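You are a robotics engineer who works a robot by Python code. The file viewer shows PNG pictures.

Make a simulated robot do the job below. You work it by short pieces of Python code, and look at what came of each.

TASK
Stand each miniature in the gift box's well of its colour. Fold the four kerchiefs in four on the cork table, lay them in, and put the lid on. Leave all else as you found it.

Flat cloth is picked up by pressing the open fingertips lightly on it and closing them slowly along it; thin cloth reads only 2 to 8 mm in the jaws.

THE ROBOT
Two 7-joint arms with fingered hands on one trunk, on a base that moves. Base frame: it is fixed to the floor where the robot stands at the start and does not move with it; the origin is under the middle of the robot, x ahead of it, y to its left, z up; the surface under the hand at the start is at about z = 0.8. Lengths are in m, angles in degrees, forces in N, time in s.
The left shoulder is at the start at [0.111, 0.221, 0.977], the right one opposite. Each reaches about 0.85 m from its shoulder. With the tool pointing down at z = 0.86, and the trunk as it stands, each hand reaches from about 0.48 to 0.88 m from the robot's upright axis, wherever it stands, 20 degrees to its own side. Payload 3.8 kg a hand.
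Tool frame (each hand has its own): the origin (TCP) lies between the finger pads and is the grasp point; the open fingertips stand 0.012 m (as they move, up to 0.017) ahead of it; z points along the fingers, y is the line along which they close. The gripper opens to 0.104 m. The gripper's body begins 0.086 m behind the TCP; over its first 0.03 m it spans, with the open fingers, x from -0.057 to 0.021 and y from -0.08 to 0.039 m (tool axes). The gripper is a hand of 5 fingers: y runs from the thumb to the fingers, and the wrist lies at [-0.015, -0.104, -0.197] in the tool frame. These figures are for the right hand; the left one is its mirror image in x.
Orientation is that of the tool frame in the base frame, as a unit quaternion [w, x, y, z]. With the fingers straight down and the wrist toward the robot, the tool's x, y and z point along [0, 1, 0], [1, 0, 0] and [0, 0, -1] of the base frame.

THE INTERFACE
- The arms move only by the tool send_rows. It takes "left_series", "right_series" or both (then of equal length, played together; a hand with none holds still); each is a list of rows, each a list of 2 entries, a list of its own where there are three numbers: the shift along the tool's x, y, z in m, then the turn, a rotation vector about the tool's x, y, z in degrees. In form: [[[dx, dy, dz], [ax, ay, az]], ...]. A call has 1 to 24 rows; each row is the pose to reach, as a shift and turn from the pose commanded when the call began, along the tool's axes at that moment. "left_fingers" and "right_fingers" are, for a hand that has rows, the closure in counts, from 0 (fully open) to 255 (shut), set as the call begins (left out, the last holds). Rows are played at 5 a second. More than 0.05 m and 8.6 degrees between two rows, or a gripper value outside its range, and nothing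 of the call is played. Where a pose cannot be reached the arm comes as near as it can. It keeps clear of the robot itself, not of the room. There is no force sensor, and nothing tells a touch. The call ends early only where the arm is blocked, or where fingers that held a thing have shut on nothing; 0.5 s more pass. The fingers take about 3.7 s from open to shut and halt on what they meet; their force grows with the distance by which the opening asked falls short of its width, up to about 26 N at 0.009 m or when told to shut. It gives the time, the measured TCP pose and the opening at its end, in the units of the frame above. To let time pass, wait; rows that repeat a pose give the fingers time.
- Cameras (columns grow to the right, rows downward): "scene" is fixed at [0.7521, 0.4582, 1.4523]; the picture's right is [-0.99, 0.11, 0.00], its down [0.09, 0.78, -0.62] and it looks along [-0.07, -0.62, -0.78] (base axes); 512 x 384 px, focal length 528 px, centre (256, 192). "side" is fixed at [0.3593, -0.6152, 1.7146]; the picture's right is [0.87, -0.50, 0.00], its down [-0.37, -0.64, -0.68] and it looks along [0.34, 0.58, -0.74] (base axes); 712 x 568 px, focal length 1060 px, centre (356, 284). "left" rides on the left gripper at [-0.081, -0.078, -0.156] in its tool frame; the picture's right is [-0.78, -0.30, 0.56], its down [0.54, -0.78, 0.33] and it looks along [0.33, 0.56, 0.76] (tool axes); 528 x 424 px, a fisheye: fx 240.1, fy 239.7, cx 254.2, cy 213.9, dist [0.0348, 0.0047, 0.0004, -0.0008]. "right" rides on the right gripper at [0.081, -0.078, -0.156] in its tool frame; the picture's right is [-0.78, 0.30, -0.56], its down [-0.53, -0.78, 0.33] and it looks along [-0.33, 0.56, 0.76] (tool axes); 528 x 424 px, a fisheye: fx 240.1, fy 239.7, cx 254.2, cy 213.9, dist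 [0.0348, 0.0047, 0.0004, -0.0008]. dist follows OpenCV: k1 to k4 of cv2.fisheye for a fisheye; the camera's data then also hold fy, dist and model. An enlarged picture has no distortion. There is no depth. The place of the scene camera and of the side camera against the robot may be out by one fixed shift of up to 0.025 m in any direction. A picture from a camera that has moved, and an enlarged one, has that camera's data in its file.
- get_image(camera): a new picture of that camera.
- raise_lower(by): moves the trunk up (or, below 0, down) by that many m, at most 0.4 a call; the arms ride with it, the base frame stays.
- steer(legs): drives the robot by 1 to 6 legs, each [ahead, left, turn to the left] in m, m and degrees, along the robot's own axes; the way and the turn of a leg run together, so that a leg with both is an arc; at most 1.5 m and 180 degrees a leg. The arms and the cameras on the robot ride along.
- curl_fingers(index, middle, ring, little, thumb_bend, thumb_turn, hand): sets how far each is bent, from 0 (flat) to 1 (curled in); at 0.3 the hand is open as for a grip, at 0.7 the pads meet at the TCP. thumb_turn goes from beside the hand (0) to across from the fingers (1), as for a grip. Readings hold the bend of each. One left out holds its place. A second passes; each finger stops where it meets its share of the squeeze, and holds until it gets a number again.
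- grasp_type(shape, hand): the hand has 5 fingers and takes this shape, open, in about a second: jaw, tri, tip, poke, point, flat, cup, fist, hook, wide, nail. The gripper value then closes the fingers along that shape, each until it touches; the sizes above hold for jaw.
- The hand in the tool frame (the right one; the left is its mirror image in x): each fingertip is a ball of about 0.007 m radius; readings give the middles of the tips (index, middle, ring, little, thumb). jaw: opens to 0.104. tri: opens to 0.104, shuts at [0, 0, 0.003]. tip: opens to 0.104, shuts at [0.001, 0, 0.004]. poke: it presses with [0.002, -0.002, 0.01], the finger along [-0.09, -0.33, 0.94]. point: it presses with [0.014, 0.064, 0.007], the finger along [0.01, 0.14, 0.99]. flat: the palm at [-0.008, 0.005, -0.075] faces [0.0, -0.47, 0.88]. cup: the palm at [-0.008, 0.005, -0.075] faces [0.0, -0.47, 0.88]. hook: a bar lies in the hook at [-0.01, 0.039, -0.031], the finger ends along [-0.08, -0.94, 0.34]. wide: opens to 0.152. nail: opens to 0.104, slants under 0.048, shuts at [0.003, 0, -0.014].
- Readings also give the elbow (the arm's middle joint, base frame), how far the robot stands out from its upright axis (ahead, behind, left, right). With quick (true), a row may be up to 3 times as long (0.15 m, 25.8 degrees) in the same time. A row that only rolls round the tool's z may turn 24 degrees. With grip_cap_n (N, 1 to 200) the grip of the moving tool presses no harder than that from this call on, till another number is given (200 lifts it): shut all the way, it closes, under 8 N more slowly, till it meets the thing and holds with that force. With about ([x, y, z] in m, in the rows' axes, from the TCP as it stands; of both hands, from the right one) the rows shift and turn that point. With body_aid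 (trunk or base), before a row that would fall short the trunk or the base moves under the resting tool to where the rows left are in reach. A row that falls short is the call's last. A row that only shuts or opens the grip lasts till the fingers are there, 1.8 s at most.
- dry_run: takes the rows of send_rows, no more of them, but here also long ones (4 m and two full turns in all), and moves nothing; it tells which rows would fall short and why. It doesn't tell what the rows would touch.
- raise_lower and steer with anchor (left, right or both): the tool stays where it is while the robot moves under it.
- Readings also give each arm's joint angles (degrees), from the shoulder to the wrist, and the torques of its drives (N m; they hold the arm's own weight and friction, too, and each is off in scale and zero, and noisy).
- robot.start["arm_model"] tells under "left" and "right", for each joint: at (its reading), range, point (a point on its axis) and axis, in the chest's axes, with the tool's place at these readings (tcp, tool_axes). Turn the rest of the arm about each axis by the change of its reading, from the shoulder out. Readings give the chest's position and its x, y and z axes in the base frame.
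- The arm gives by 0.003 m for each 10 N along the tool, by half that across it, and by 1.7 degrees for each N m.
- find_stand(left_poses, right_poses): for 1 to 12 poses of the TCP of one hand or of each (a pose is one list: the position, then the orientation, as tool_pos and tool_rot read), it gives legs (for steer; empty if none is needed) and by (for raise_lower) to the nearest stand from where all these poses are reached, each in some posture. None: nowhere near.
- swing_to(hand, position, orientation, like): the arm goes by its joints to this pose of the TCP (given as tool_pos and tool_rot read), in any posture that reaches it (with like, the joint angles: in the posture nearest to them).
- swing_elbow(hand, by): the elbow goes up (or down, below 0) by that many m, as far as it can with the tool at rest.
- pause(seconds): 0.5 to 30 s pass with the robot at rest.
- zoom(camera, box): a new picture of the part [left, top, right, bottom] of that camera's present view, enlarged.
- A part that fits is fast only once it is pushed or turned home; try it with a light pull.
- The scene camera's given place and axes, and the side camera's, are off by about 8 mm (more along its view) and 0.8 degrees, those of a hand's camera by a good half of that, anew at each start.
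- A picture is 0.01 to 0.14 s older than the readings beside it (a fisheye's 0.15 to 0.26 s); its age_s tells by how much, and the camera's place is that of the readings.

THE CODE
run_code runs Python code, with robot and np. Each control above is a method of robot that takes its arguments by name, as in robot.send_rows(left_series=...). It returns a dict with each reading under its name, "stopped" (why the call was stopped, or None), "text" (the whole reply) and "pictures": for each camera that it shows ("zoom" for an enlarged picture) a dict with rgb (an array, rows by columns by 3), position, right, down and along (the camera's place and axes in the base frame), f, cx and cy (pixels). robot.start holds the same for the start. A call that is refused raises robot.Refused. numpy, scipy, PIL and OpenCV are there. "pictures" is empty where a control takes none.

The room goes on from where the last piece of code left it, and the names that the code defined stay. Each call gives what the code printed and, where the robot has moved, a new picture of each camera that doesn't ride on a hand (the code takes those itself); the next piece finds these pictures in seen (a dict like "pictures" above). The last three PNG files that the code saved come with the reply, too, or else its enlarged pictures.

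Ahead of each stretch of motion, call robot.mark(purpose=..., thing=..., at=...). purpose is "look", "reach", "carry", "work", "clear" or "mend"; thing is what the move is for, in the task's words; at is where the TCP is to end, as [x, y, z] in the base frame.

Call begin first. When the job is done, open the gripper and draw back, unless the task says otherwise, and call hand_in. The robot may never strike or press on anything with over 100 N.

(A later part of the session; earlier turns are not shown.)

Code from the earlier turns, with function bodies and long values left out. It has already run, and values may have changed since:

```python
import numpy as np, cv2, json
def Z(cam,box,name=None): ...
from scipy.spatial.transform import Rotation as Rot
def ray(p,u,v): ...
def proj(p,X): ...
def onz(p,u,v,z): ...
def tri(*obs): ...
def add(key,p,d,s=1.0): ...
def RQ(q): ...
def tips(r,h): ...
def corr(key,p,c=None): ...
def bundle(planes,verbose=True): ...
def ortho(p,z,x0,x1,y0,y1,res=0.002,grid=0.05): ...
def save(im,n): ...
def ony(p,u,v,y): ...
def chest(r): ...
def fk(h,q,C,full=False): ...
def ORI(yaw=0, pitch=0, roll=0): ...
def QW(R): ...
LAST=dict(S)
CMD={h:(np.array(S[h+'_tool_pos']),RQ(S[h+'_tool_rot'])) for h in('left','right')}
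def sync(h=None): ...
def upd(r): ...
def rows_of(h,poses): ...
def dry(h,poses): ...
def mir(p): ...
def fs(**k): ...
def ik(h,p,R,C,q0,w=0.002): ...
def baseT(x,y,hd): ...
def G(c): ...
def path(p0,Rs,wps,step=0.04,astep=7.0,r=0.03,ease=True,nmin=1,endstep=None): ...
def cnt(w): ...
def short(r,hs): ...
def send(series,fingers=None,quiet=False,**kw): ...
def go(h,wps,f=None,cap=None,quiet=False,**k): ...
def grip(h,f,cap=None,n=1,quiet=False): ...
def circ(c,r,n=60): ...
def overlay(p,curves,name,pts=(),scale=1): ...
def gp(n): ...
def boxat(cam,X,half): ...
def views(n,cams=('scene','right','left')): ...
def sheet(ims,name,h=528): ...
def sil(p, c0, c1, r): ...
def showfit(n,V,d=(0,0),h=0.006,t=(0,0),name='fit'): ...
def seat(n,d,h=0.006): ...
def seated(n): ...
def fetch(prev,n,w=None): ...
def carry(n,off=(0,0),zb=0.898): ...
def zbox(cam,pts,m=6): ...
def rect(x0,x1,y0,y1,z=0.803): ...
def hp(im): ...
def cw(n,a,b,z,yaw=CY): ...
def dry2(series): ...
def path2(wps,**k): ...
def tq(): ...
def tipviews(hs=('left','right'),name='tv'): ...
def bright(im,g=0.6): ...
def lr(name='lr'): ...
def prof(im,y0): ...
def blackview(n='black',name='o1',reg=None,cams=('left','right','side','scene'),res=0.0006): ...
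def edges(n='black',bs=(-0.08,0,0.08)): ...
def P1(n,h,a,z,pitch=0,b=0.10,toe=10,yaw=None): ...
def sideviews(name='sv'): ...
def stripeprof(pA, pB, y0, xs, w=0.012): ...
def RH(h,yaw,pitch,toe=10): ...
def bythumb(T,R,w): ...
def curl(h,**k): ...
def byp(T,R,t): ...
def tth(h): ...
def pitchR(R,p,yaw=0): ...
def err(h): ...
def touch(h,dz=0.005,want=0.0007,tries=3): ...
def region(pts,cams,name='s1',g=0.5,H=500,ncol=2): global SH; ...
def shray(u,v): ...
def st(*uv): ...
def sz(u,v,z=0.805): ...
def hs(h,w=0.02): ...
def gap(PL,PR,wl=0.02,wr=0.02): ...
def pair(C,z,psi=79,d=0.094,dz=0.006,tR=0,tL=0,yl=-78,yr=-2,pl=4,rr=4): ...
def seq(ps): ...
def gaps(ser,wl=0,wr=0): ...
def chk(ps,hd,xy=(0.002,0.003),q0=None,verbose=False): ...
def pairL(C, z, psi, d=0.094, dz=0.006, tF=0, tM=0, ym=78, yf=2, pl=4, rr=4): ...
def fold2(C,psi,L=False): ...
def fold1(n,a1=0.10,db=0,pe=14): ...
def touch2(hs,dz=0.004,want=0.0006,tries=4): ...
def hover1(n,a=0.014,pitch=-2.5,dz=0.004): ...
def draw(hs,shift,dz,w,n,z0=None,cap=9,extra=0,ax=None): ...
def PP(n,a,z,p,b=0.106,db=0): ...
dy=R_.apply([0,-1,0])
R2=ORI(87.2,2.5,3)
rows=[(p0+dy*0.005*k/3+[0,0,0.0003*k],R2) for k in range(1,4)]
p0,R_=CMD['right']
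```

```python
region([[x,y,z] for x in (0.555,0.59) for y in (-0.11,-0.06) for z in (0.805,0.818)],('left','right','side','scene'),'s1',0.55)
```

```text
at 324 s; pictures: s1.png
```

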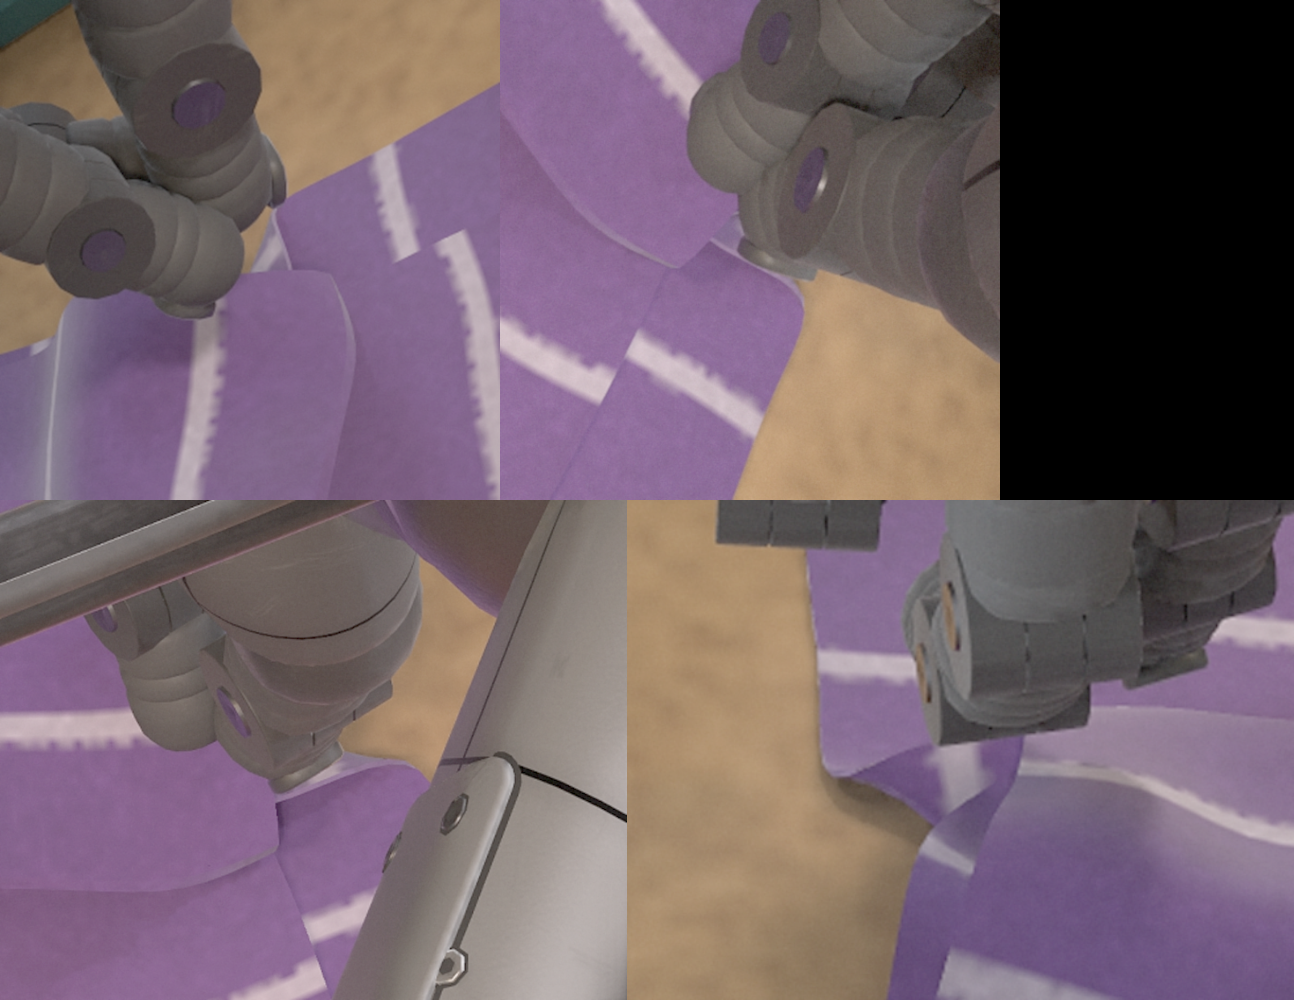

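```python
def inline(C,z,psi,d=0.085,dz=0.0,t=0,pF=-26,pM=12,yF=0,yM=0,F='right'):
    # both hands close along the fold line; psi = yaw of that line (M to F); t = lean about it (+: hands lean to the right)
    v=np.array([np.cos(np.radians(psi)),np.sin(np.radians(psi)),0]);C=np.r_[C[:2],z];L=Rot.from_rotvec(v*np.radians(t))
    Mh='left' if F=='right' else 'right'
    return {Mh:(C-v*d/2+[0,0,dz],L*ORI(psi+yM,pM,0)),F:(C+v*d/2,L*ORI(psi+yF,pF,0))}
Cp=np.array([0.503,-0.069,0]);st_=(-0.022,0.0)
for pF,pM,yF,yM in [(-26,10,0,0),(-30,10,0,0),(-20,8,25,-25),(-15,5,35,-35),(-10,5,45,-30),(-20,5,20,-45),(-20,5,40,0),(-10,5,60,0)]:
    P=inline(Cp,0.82,-12,pF=pF,pM=pM,yF=yF,yM=yM)
    print(pF,pM,yF,yM,gap(P['left'],P['right'],0.034,0),gap(P['left'],P['right'],0.034,0.034),chk([P,inline(Cp+[0.01,0.05,0],0.94,-12,pF=pF,pM=pM,yF=yF,yM=yM),inline(Cp+[-0.015,-0.085,0],0.825,-12,t=12,pF=pF,pM=pM,yF=yF,yM=yM)],-8.1,st_))
```

```text
-26 10 0 0 (3, 7, 20) (-4, 7, 20) l: err 0.0 margin (12, 'j4') elbow 113-132 | r: err 0.0 margin (23, 'j6') elbow 63-96
-30 10 0 0 (7, 7, 20) (1, 7, 19) l: err 0.0 margin (12, 'j4') elbow 113-132 | r: err 0.0 margin (22, 'j6') elbow 58-92
-20 8 25 -25 (-1, 7, 20) (-8, 7, 20) l: err 0.0 margin (11, 'j4') elbow 117-133 | r: err 0.0 margin (29, 'j6') elbow 70-100
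-15 5 35 -35 (-2, 7, 20) (-9, 7, 20) l: err 0.0 margin (15, 'j4') elbow 115-129 | r: err 0.0 margin (33, 'j6') elbow 77-104
-10 5 45 -30 (-4, 7, 20) (-6, 7, 20) l: err 0.0 margin (14, 'j4') elbow 115-130 | r: err 0.0 margin (38, 'j4') elbow 82-106
-20 5 20 -45 (0, 16, 21) (0, 16, 21) l: err 0.0 margin (17, 'j4') elbow 114-127 | r: err 0.0 margin (28, 'j6') elbow 71-101
-20 5 40 0 (-2, 2, 20) (-4, 2, 20) l: err 0.0 margin (14, 'j6') elbow 110-129 | r: err 0.0 margin (31, 'j6') elbow 69-99
-10 5 60 0 (4, 2, 20) (5, 27, 30) l: err 0.0 margin (14, 'j6') elbow 110-129 | r: err 0.0 margin (40, 'j1') elbow 78-103
at 324 s; pictures: none, as the robot has not moved
```

```python
def Fpose(T,yaw,w,zf,roll=0.0,h='right'):
    # thumb tip centre at T, finger tip centres at height zf
    s=w+0.0144;pit=-np.degrees(np.arcsin(np.clip((T[2]-zf-0.0008)/s,-1,1)))
    R=ORI(yaw,pit,roll);return byp(T,R,[0,-s/2,0.0037])
T=np.array([0.534,-0.0772,0.8145])
PF=Fpose(T,-12,0.034,0.8103);print(PF[0],PF[1].apply([0,0,1]))
ser={'right':path(*CMD['right'],[(np.array([0.565,-0.088,0.852]),ORI(55,-2,2)),(np.array([0.56,-0.084,0.845]),ORI(5,-4,0)),(PF[0]+[0,0,0.0105],PF[1])],step=0.02,astep=8,r=0.01)}
N=len(ser['right'])
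ser['left']=path(*CMD['left'],[(np.array([0.47,0.045,0.872]),ORI(-28,6,0)),(np.array([0.475,0.06,0.875]),ORI(-32,6,0))],step=0.026,r=0.01)
ser['left']+=[ser['left'][-1]]*(N-len(ser['left']))
print(gaps(ser,0.036,0.034),[l for l in dry2(ser).split('\n') if 'fingertips' not in l])
if min(gaps(ser,0.036,0.034))>12:
    robot.mark(purpose='mend',thing='purple kerchief',at=PF[0].round(3).tolist())
    send(ser,{'right':cnt(0.035)})
    print(np.round(tips(LAST,'right')[[0,1,4]],4))
    region([[x,y,z] for x in (0.52,0.6) for y in (-0.115,-0.05) for z in (0.805,0.825)],('left','right','side','scene'),'s1',0.55)
```

```text
[ 0.5579 -0.0823  0.8165] [-0.0687  0.0146 -0.9975]
[27, 33, 43, 57, 73, 84, 80, 64, 49, 35, 23, 11, 4, 3] ['every row is in reach']
at 324 s; pictures: scene, side
```

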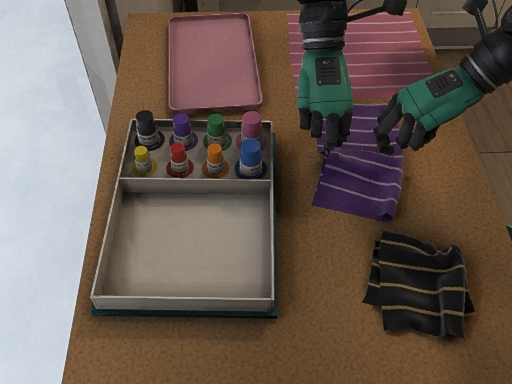

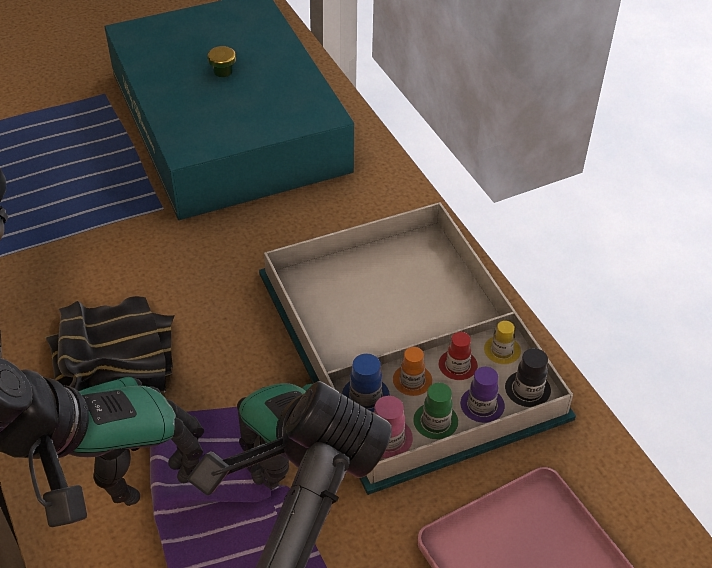

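```python
ser['left']=path(*CMD['left'],[(np.array([0.46,0.04,0.872]),ORI(-22,6,0)),(np.array([0.452,0.08,0.875]),ORI(-26,6,0))],step=0.024,r=0.01)
ser['left']+=[ser['left'][-1]]*(N-len(ser['left']))
print(gaps(ser,0.036,0.034),gap(ser['left'][-1],Fpose(T+[0.002,0,0],-12,0,0.8103),0.036,0),[l for l in dry2(ser).split('\n') if 'fingertips' not in l])
if min(gaps(ser,0.036,0.034))>12:
    robot.mark(purpose='mend',thing='purple kerchief',at=PF[0].round(3).tolist())
    send(ser,{'right':cnt(0.035)})
    print(np.round(tips(LAST,'right')[[0,1,4]],4))
    region([[x,y,z] for x in (0.52,0.6) for y in (-0.115,-0.05) for z in (0.805,0.825)],('left','right','side','scene'),'s1',0.55)
```

```text
[28, 36, 48, 63, 80, 92, 90, 80, 66, 53, 42, 33, 29, 29] (37, 3, 30) ['every row is in reach']
t=327.0 stopped=None
 right: pos [0.5579, -0.0833, 0.8278] err_mm [ 0.  -1.   0.8] rot_err [-0.2 -0.2 -0.2] open 0.0339 q [135.0, 23.1, -107.7, 101.1, 76.8, -73.4, 84.9]
 left: pos [0.4526, 0.0792, 0.8771] err_mm [ 0.6 -0.8  2.1] rot_err [ 0.1  0.3 -0.1] open 0.0355 q [113.9, 73.5, -73.1, 143.8, 72.3, -75.4, 55.1] left joints allow a turn about the tool's z of: [220.0, 0.0] right joints allow a turn about the tool's z of: [110.0, -150.0]
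[[ 0.5827 -0.0792  0.8226]
 [ 0.5793 -0.0966  0.8224]
 [ 0.5333 -0.0783  0.8264]]
at 327 s; pictures: scene, side, s1.png
```

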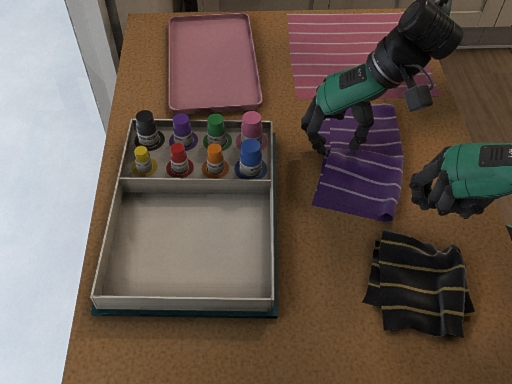

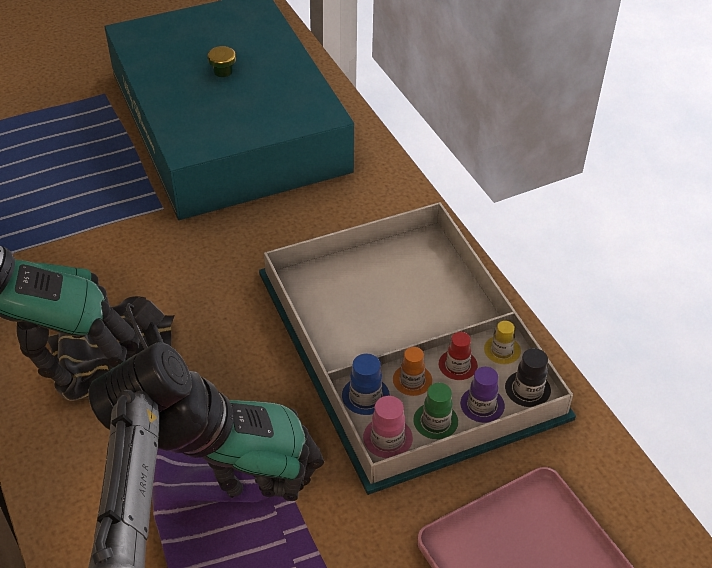

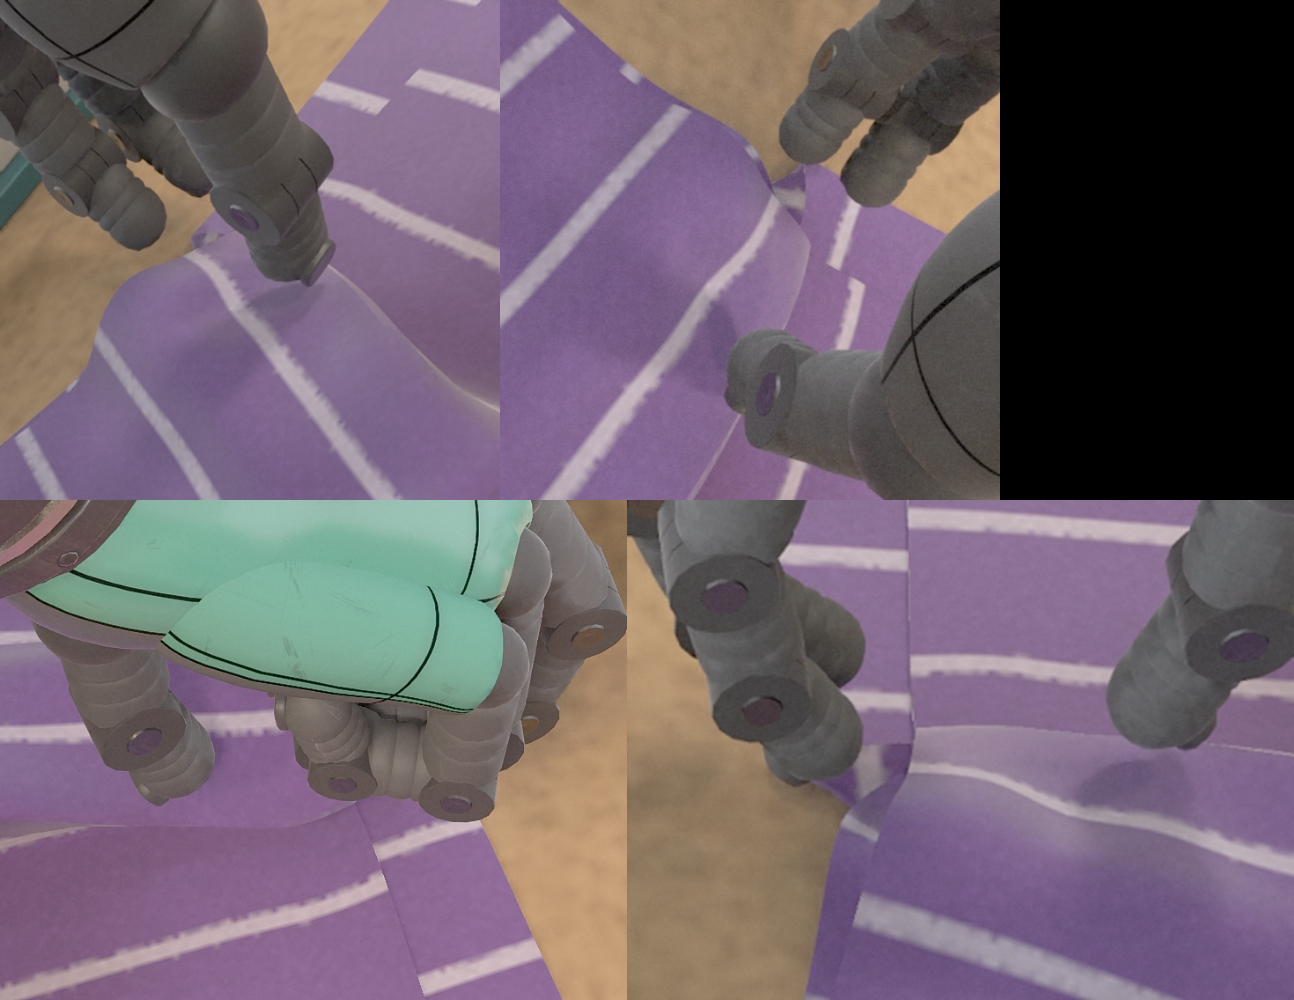

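```python
print('top s3',st((190,253),(776,198),(908,766)),'top s2',st((98,333),(681,107),(860,908)),'low tip',sz(806,164),'low s3',st((752,151),(843,820)))
T=np.array([0.5335,-0.0757,0.8145])
PF=Fpose(T,-12,0.034,0.8103,roll=1.5)
send({'right':[(PF[0]+[0,0,0.0065],PF[1]),(PF[0]+[0,0,0.003],PF[1])]},quiet=True)
zt=touch2(['right'],0.0042);dzc=zt['right']-PF[0][2];print(dzc,np.round(tips(LAST,'right')[[0,1,4]],4))
robot.mark(purpose='work',thing='purple kerchief',at=[0.543,-0.078,0.816])
def pull(T,yaw,ws,dzc,roll=0,h='right',zf=0.8103):
    o=[]
    for w in ws:
        p,R=Fpose(T,yaw,w,zf,roll,h);o.append((p+[0,0,dzc],R))
    return o
send({'right':pull(T,-12,[0.029,0.024,0.019,0.015],dzc,1.5)},{'right':cnt(0.017)},grip_cap_n=9)
print(np.round(tips(LAST,'right')[[0,1,4]],4))
region([[x,y,z] for x in (0.52,0.59) for y in (-0.115,-0.05) for z in (0.805,0.83)],('left','right','side','scene'),'s1',0.55)
```

```text
top s3 (array([ 0.5693, -0.079 ,  0.8166]), [np.float64(0.6), np.float64(1.2), np.float64(0.9)]) top s2 (array([ 0.581 , -0.0545,  0.8151]), [np.float64(0.9), np.float64(1.3), np.float64(1.1)]) low tip [ 0.585  -0.0911  0.805 ] low s3 (array([ 0.5793, -0.0724,  0.8134]), [np.float64(0.6), np.float64(0.6)])
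right z 0.8153 press 0.8 tips [0.8117 0.8111 0.8153]
-0.001000000000000112 [[ 0.5819 -0.0768  0.8117]
 [ 0.5784 -0.0942  0.8111]
 [ 0.5323 -0.0761  0.8153]]
t=329.6 stopped=None
 right: pos [0.5473, -0.0792, 0.8164] err_mm [-0.9 -0.3  0.9] rot_err [0.  0.1 0.1] open 0.0164 q [133.3, 24.1, -107.0, 101.9, 78.3, -72.8, 85.0] right joints allow a turn about the tool's z of: [110.0, -160.0]
[[ 0.5609 -0.0743  0.8127]
 [ 0.5543 -0.0898  0.8126]
 [ 0.5413 -0.0769  0.8162]]
at 330 s; pictures: scene, side, s1.png
```

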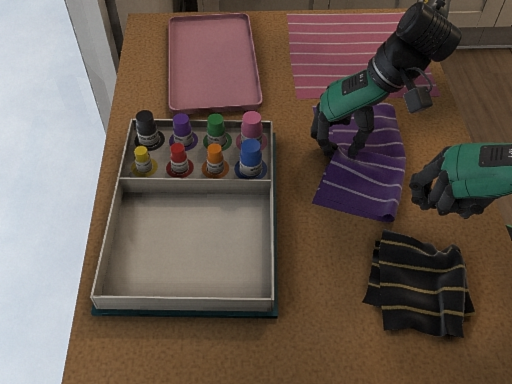

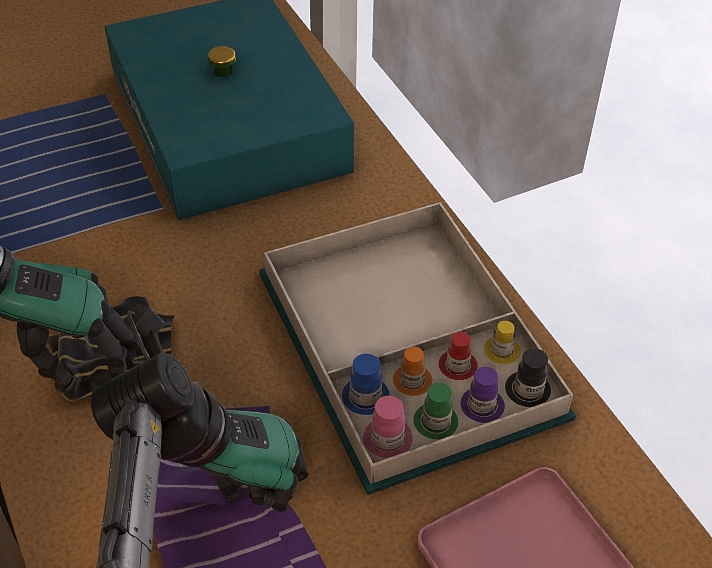

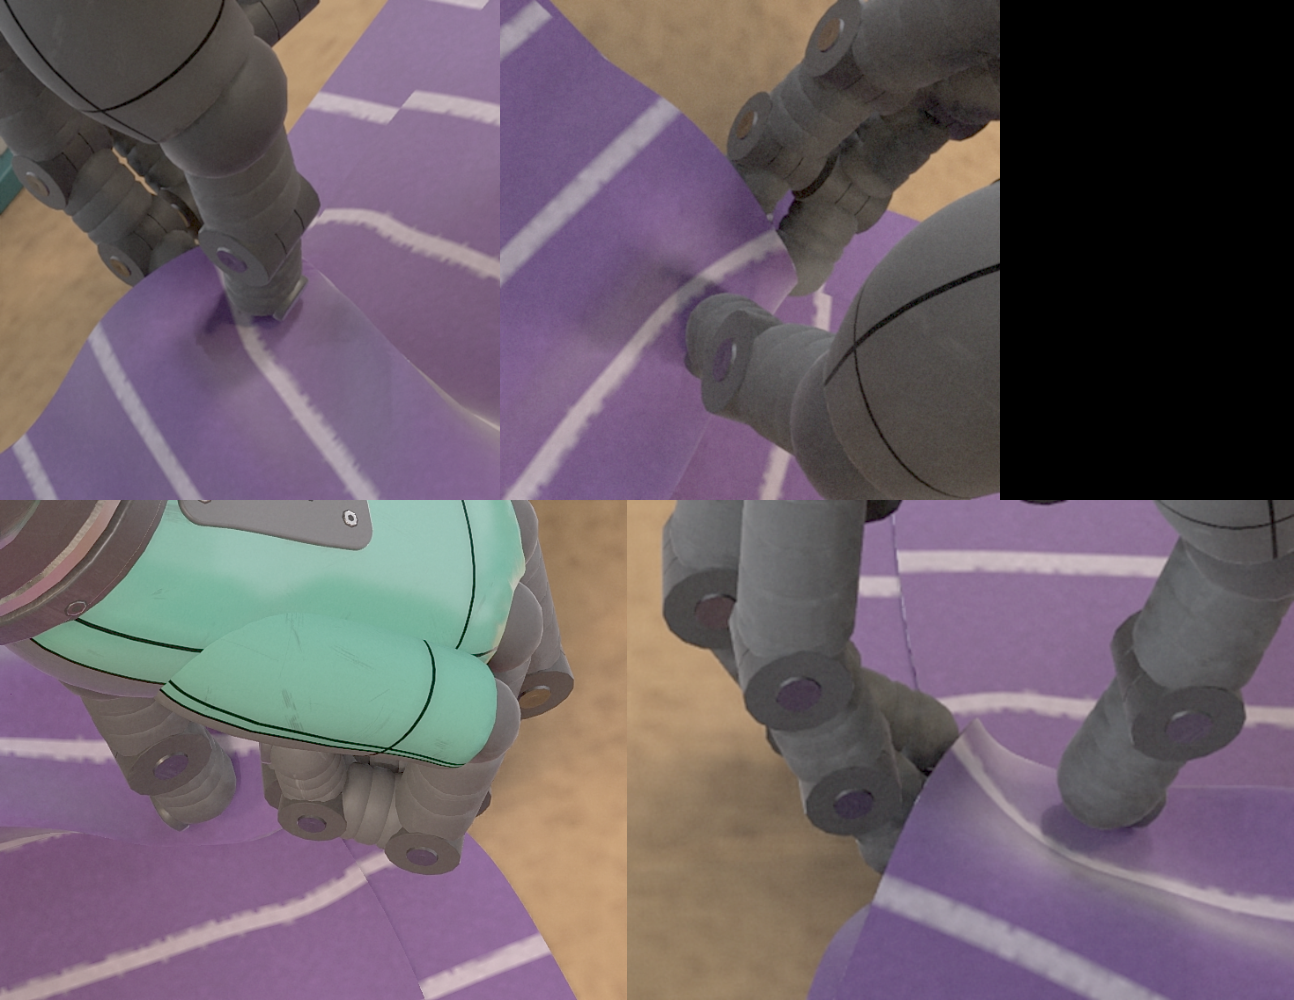

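```python
T2=np.array([0.537,-0.0765,0.8140])
rows=pull(T2,-12,[0.012,0.007,0.003],dzc,1.5)
print([np.round(p,4) for p,R in rows])
send({'right':rows+[rows[-1]]*2},{'right':255},grip_cap_n=10)
print(np.round(tips(LAST,'right')[[0,1,4]],4))
p0,R_=CMD['right']
send({'right':path(p0,R_,[(p0+[0.006,0.002,0.026],ORI(0,-12,2))],step=0.009,astep=4)},{'right':255},grip_cap_n=14)
region([[x,y,z] for x in (0.52,0.6) for y in (-0.13,-0.03) for z in (0.805,0.85)],('left','right','side','scene'),'s1',0.55)
```

```text
[array([ 0.5502, -0.0794,  0.8152]), array([ 0.5478, -0.0789,  0.8152]), array([ 0.546 , -0.0785,  0.8152])]
t=331.8 stopped=None
 right: pos [0.5456, -0.0784, 0.8171] err_mm [-0.4  0.1  1.9] rot_err [ 0.  -0.1 -0. ] open 0.0 q [132.6, 23.8, -106.0, 99.8, 81.2, -73.6, 82.5] right joints allow a turn about the tool's z of: [100.0, -150.0]
[[ 0.5503 -0.07    0.8129]
 [ 0.5471 -0.0845  0.8106]
 [ 0.537  -0.0764  0.8138]]
t=333.4 stopped=None
 right: pos [0.5515, -0.0766, 0.8419] err_mm [-0.5 -0.1  0.7] rot_err [0.  0.1 0. ] open 0.0 q [132.7, 24.9, -103.0, 95.6, 87.8, -71.5, 64.8] right joints allow a turn about the tool's z of: [100.0, -130.0]
at 333 s; pictures: scene, side, s1.png
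```

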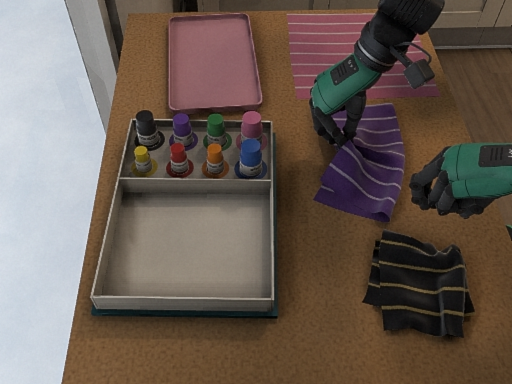

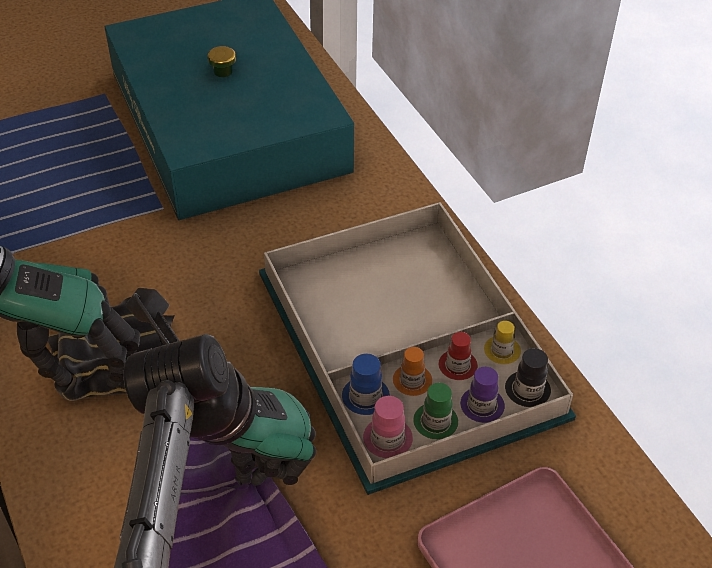

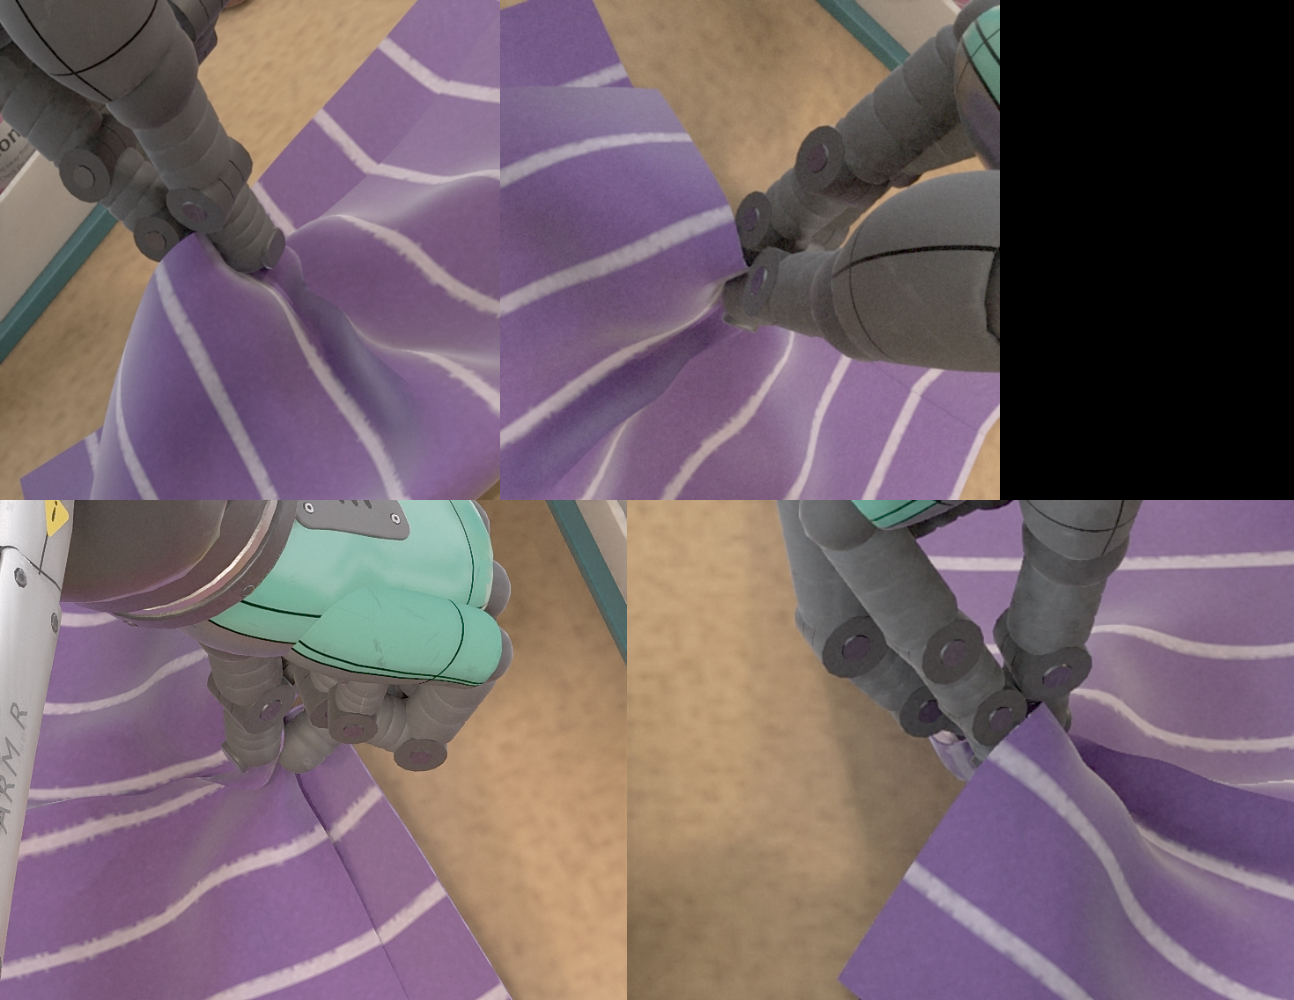

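```python
print(st((317,113),(378,790)),st((381,40),(442,887),(940,370)))
print(st((260,186),(378,790)),st((317,113),(442,887)))
print('left',st((21,479),(839,978)),st((88,436),(628,72)),sz(945,750),sz(965,778))
region([[x,y,z] for x in (0.535,0.575) for y in (-0.105,-0.055) for z in (0.805,0.845)],('left','right','side','scene'),'s1',0.55)
```

```text
(array([ 0.5576, -0.1158,  0.8435]), [np.float64(7.7), np.float64(7.7)]) (array([ 0.5583, -0.1452,  0.8371]), [np.float64(6.3), np.float64(9.0), np.float64(3.3)])
(array([ 0.5668, -0.103 ,  0.8299]), [np.float64(0.8), np.float64(0.8)]) (array([ 0.5701, -0.1338,  0.8245]), [np.float64(0.1), np.float64(0.1)])
left (array([ 0.5951, -0.0053,  0.8244]), [np.float64(10.9), np.float64(10.9)]) (array([ 0.5931, -0.0231,  0.8047]), [np.float64(0.4), np.float64(0.4)]) [ 0.5548 -0.0993  0.805 ] [ 0.5519 -0.0901  0.805 ]
at 333 s; pictures: s1.png
```

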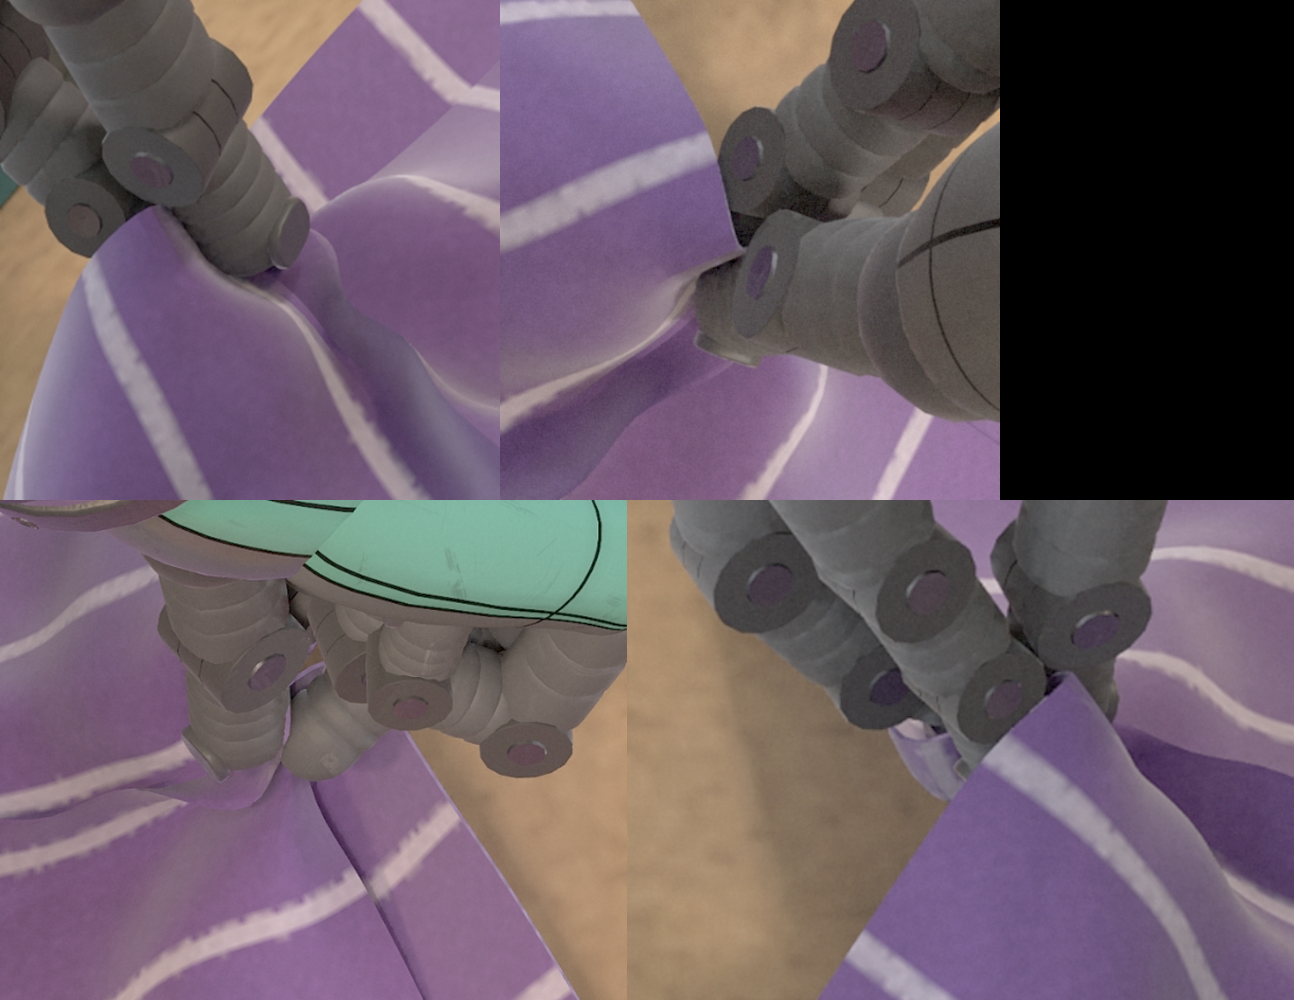

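```python
RFt=ORI(68,-6,6);Ft=np.array([0.556,-0.076,0.842])
M=np.array([0.464,-0.061,0.8185]);RM=ORI(-6,5,0)
sR=path(*CMD['right'],[(Ft,RFt)],step=0.02,astep=8)
sL=path(*CMD['left'],[(np.array([0.462,0.03,0.872]),ORI(-20,6,0)),(M+[0,0.012,0.045],RM),(M+[0,0,0.022],RM)],step=0.016,r=0.025)
k=max(0,len(sR)+2-len(sL));sL=[CMD['left']]*k+sL;sR+=[sR[-1]]*(len(sL)-len(sR))
ser={'left':sL,'right':sR}
print(gaps(ser,0.036,0),gap((M,RM),(Ft,RFt),0.036,0),[l for l in dry2(ser).split('\n') if 'fingertips' not in l])
if min(gaps(ser,0.036,0))>12:
    robot.mark(purpose='reach',thing='purple kerchief',at=M.round(3).tolist())
    send(ser)
    print(np.round(tips(LAST,'left')[[0,1,4]],4))
    region([[x,y,z] for x in (0.43,0.58) for y in (-0.13,0.0) for z in (0.805,0.84)],('left','right','side','scene'),'s1',0.55)
```

```text
[51, 49, 45, 43, 43, 44, 45, 42, 37, 33, 29, 27] (23, 2, 19) ['every row is in reach']
t=336.9 stopped=None
 left: pos [0.4629, -0.0613, 0.8419] err_mm [-1.1 -0.3  1.4] rot_err [-0.2  0.1 -0.1] open 0.0355 q [115.9, 31.1, -84.6, 127.1, 56.3, -98.4, 93.9]
 right: pos [0.5559, -0.0766, 0.8428] err_mm [-0.1 -0.6  0.8] rot_err [ 0.2  0.  -0.1] open 0.0 q [117.8, 27.8, -88.2, 81.3, 112.3, -69.0, -22.2] left joints allow a turn about the tool's z of: [170.0, -90.0] right joints allow a turn about the tool's z of: [170.0, -60.0]
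[[ 0.4866 -0.0728  0.8394]
 [ 0.489  -0.0549  0.8405]
 [ 0.4378 -0.0589  0.8371]]
at 337 s; pictures: scene, side, s1.png
```

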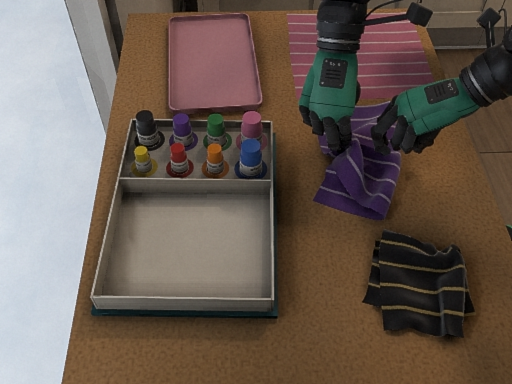

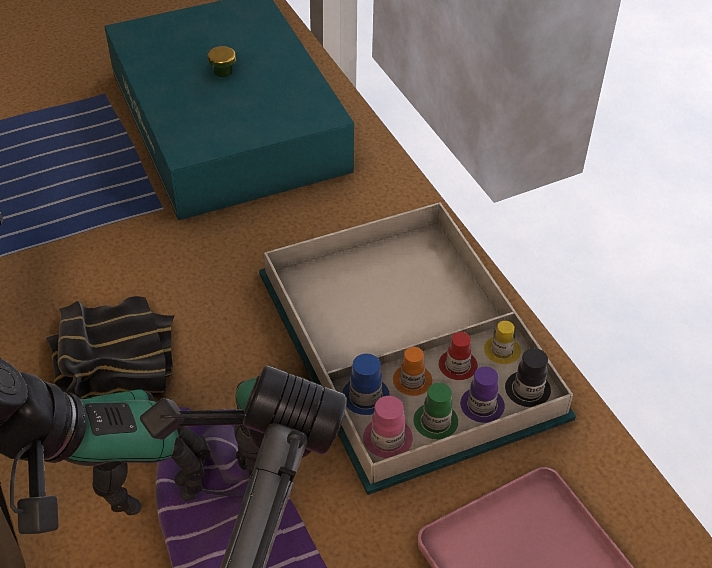

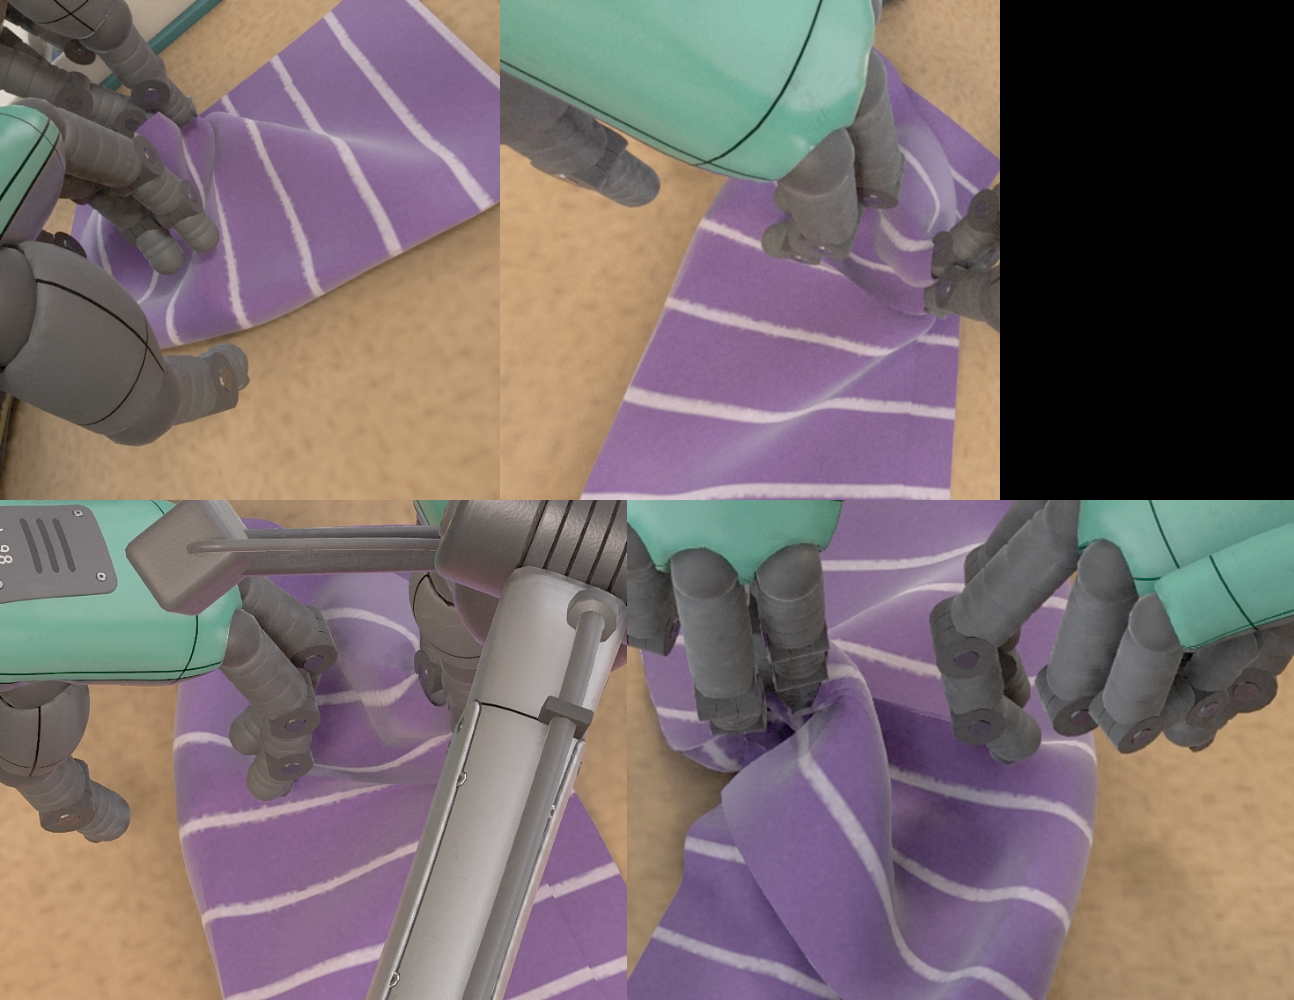

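```python
s4=st((246,326),(699,225),(181,834));print('s4',s4,'s5',st((319,294),(668,301),(204,917)),'s3',st((171,343),(174,742),(1090,840)))
```

```text
s4 (array([ 0.4599, -0.0599,  0.8144]), [np.float64(2.2), np.float64(1.4), np.float64(1.0)]) s5 (array([ 0.4548, -0.0898,  0.8118]), [np.float64(3.0), np.float64(1.7), np.float64(1.5)]) s3 (array([ 0.4712, -0.0296,  0.8182]), [np.float64(0.8), np.float64(0.8), np.float64(0.1)])
at 337 s; pictures: none, as the robot has not moved
```

```python
RM=ORI(-8,2.5,0);M=np.array([0.4735,-0.0655,0.8165])
sL=path(*CMD['left'],[(M+[0,0,0.0035],RM)],step=0.009)
sR=path(*CMD['right'],[(Ft+[0.004,0,-0.002],ORI(66,-7,8))],nmin=len(sL))
print(gaps({'left':sL,'right':sR},0.036,0))
send({'left':sL,'right':sR},quiet=True)
zt=touch2(['left'],0.0042);print(zt,np.round(tips(LAST,'left')[[0,1,4]],4))
draw(['left'],0.004,0.0005,0,5,zt,extra=3)
region([[x,y,z] for x in (0.44,0.51) for y in (-0.10,-0.03) for z in (0.805,0.835)],('left','right','side','scene'),'s1',0.55)
```

```text
[25, 21, 16, 14]
left z 0.8158 press 0.7 tips [0.8132 0.8143 0.8119]
{'left': np.float64(0.8158999999999998)} [[ 0.496  -0.0773  0.8132]
 [ 0.4989 -0.0595  0.8143]
 [ 0.4477 -0.0619  0.8119]]
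left t 342.3 None open 0.0 err [-0.2 -0.6  1.7] [[0.4691, -0.0738, 0.8154], [0.4756, -0.0568, 0.8138], [0.4632, -0.063, 0.8141]]
at 342 s; pictures: scene, side, s1.png
```

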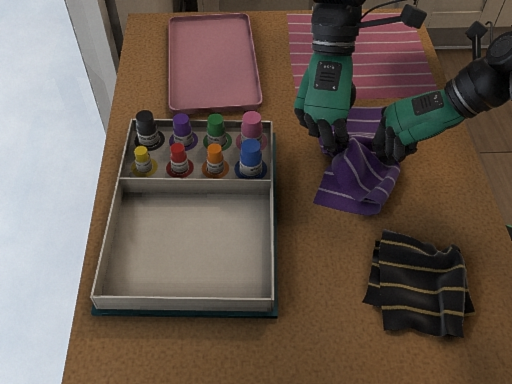

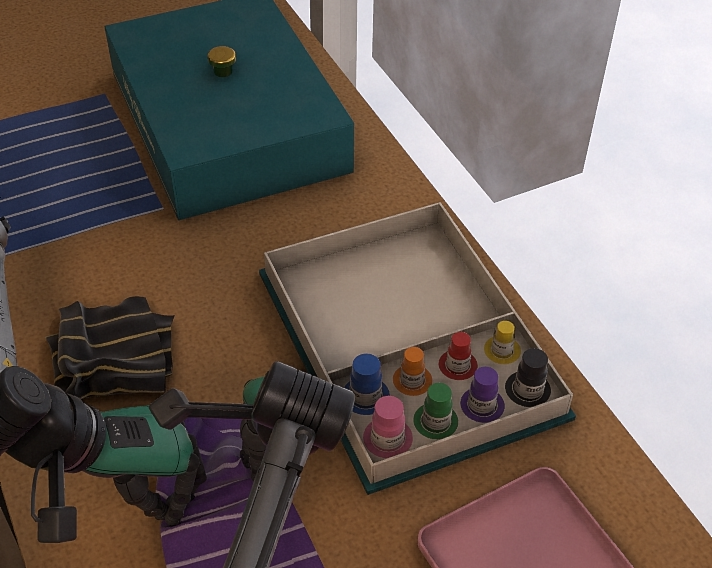

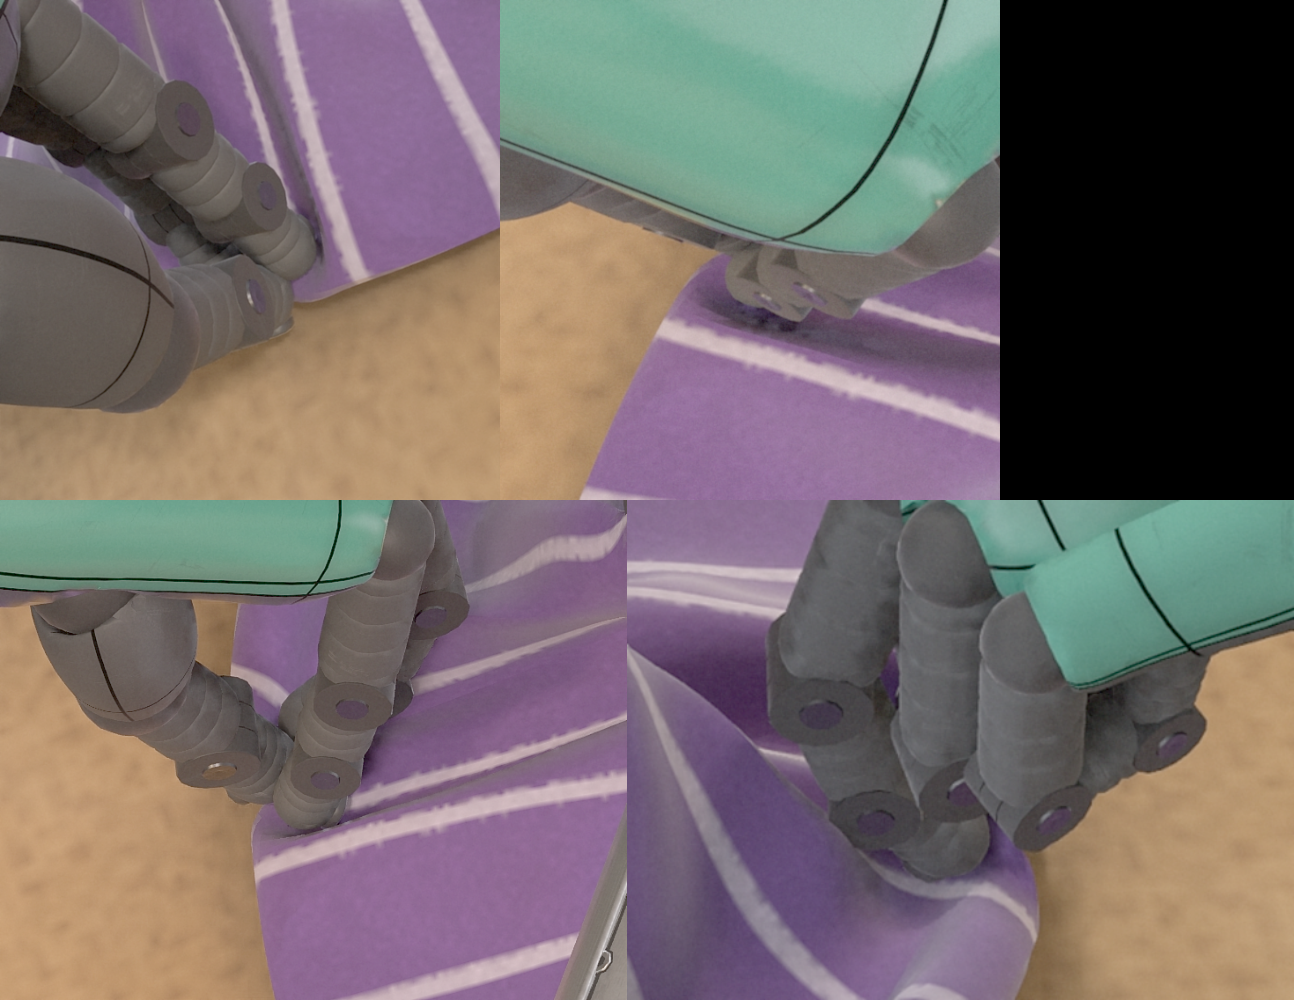

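```python
robot.mark(purpose='work',thing='purple kerchief',at=[0.56,-0.02,0.94])
ser=path2({'left':[(np.array([0.468,-0.063,0.853]),ORI(-6,5,0))],'right':[(np.array([0.559,-0.075,0.856]),ORI(66,-7,8))]},step=0.011)
print(gaps(ser))
send(ser,{'left':255,'right':255},grip_cap_n=14)
region([[x,y,z] for x in (0.43,0.6) for y in (-0.17,0.03) for z in (0.805,0.86)],('left','right','side','scene'),'s1',0.55)
```

```text
[31, 32, 35, 35, 35]
t=343.8 stopped=None
 left: pos [0.4676, -0.0633, 0.8534] err_mm [-0.4 -0.3  0.4] rot_err [-0.1  0.2 -0.1] open 0.0 q [116.2, 30.6, -83.3, 125.6, 57.4, -98.7, 92.5]
 right: pos [0.5582, -0.0757, 0.8571] err_mm [-0.8 -0.7  1.1] rot_err [0.  0.1 0. ] open 0.0 q [118.5, 26.0, -87.5, 78.1, 113.3, -71.7, -20.1] left joints allow a turn about the tool's z of: [170.0, -120.0] right joints allow a turn about the tool's z of: [160.0, -60.0]
at 344 s; pictures: scene, side, s1.png
```

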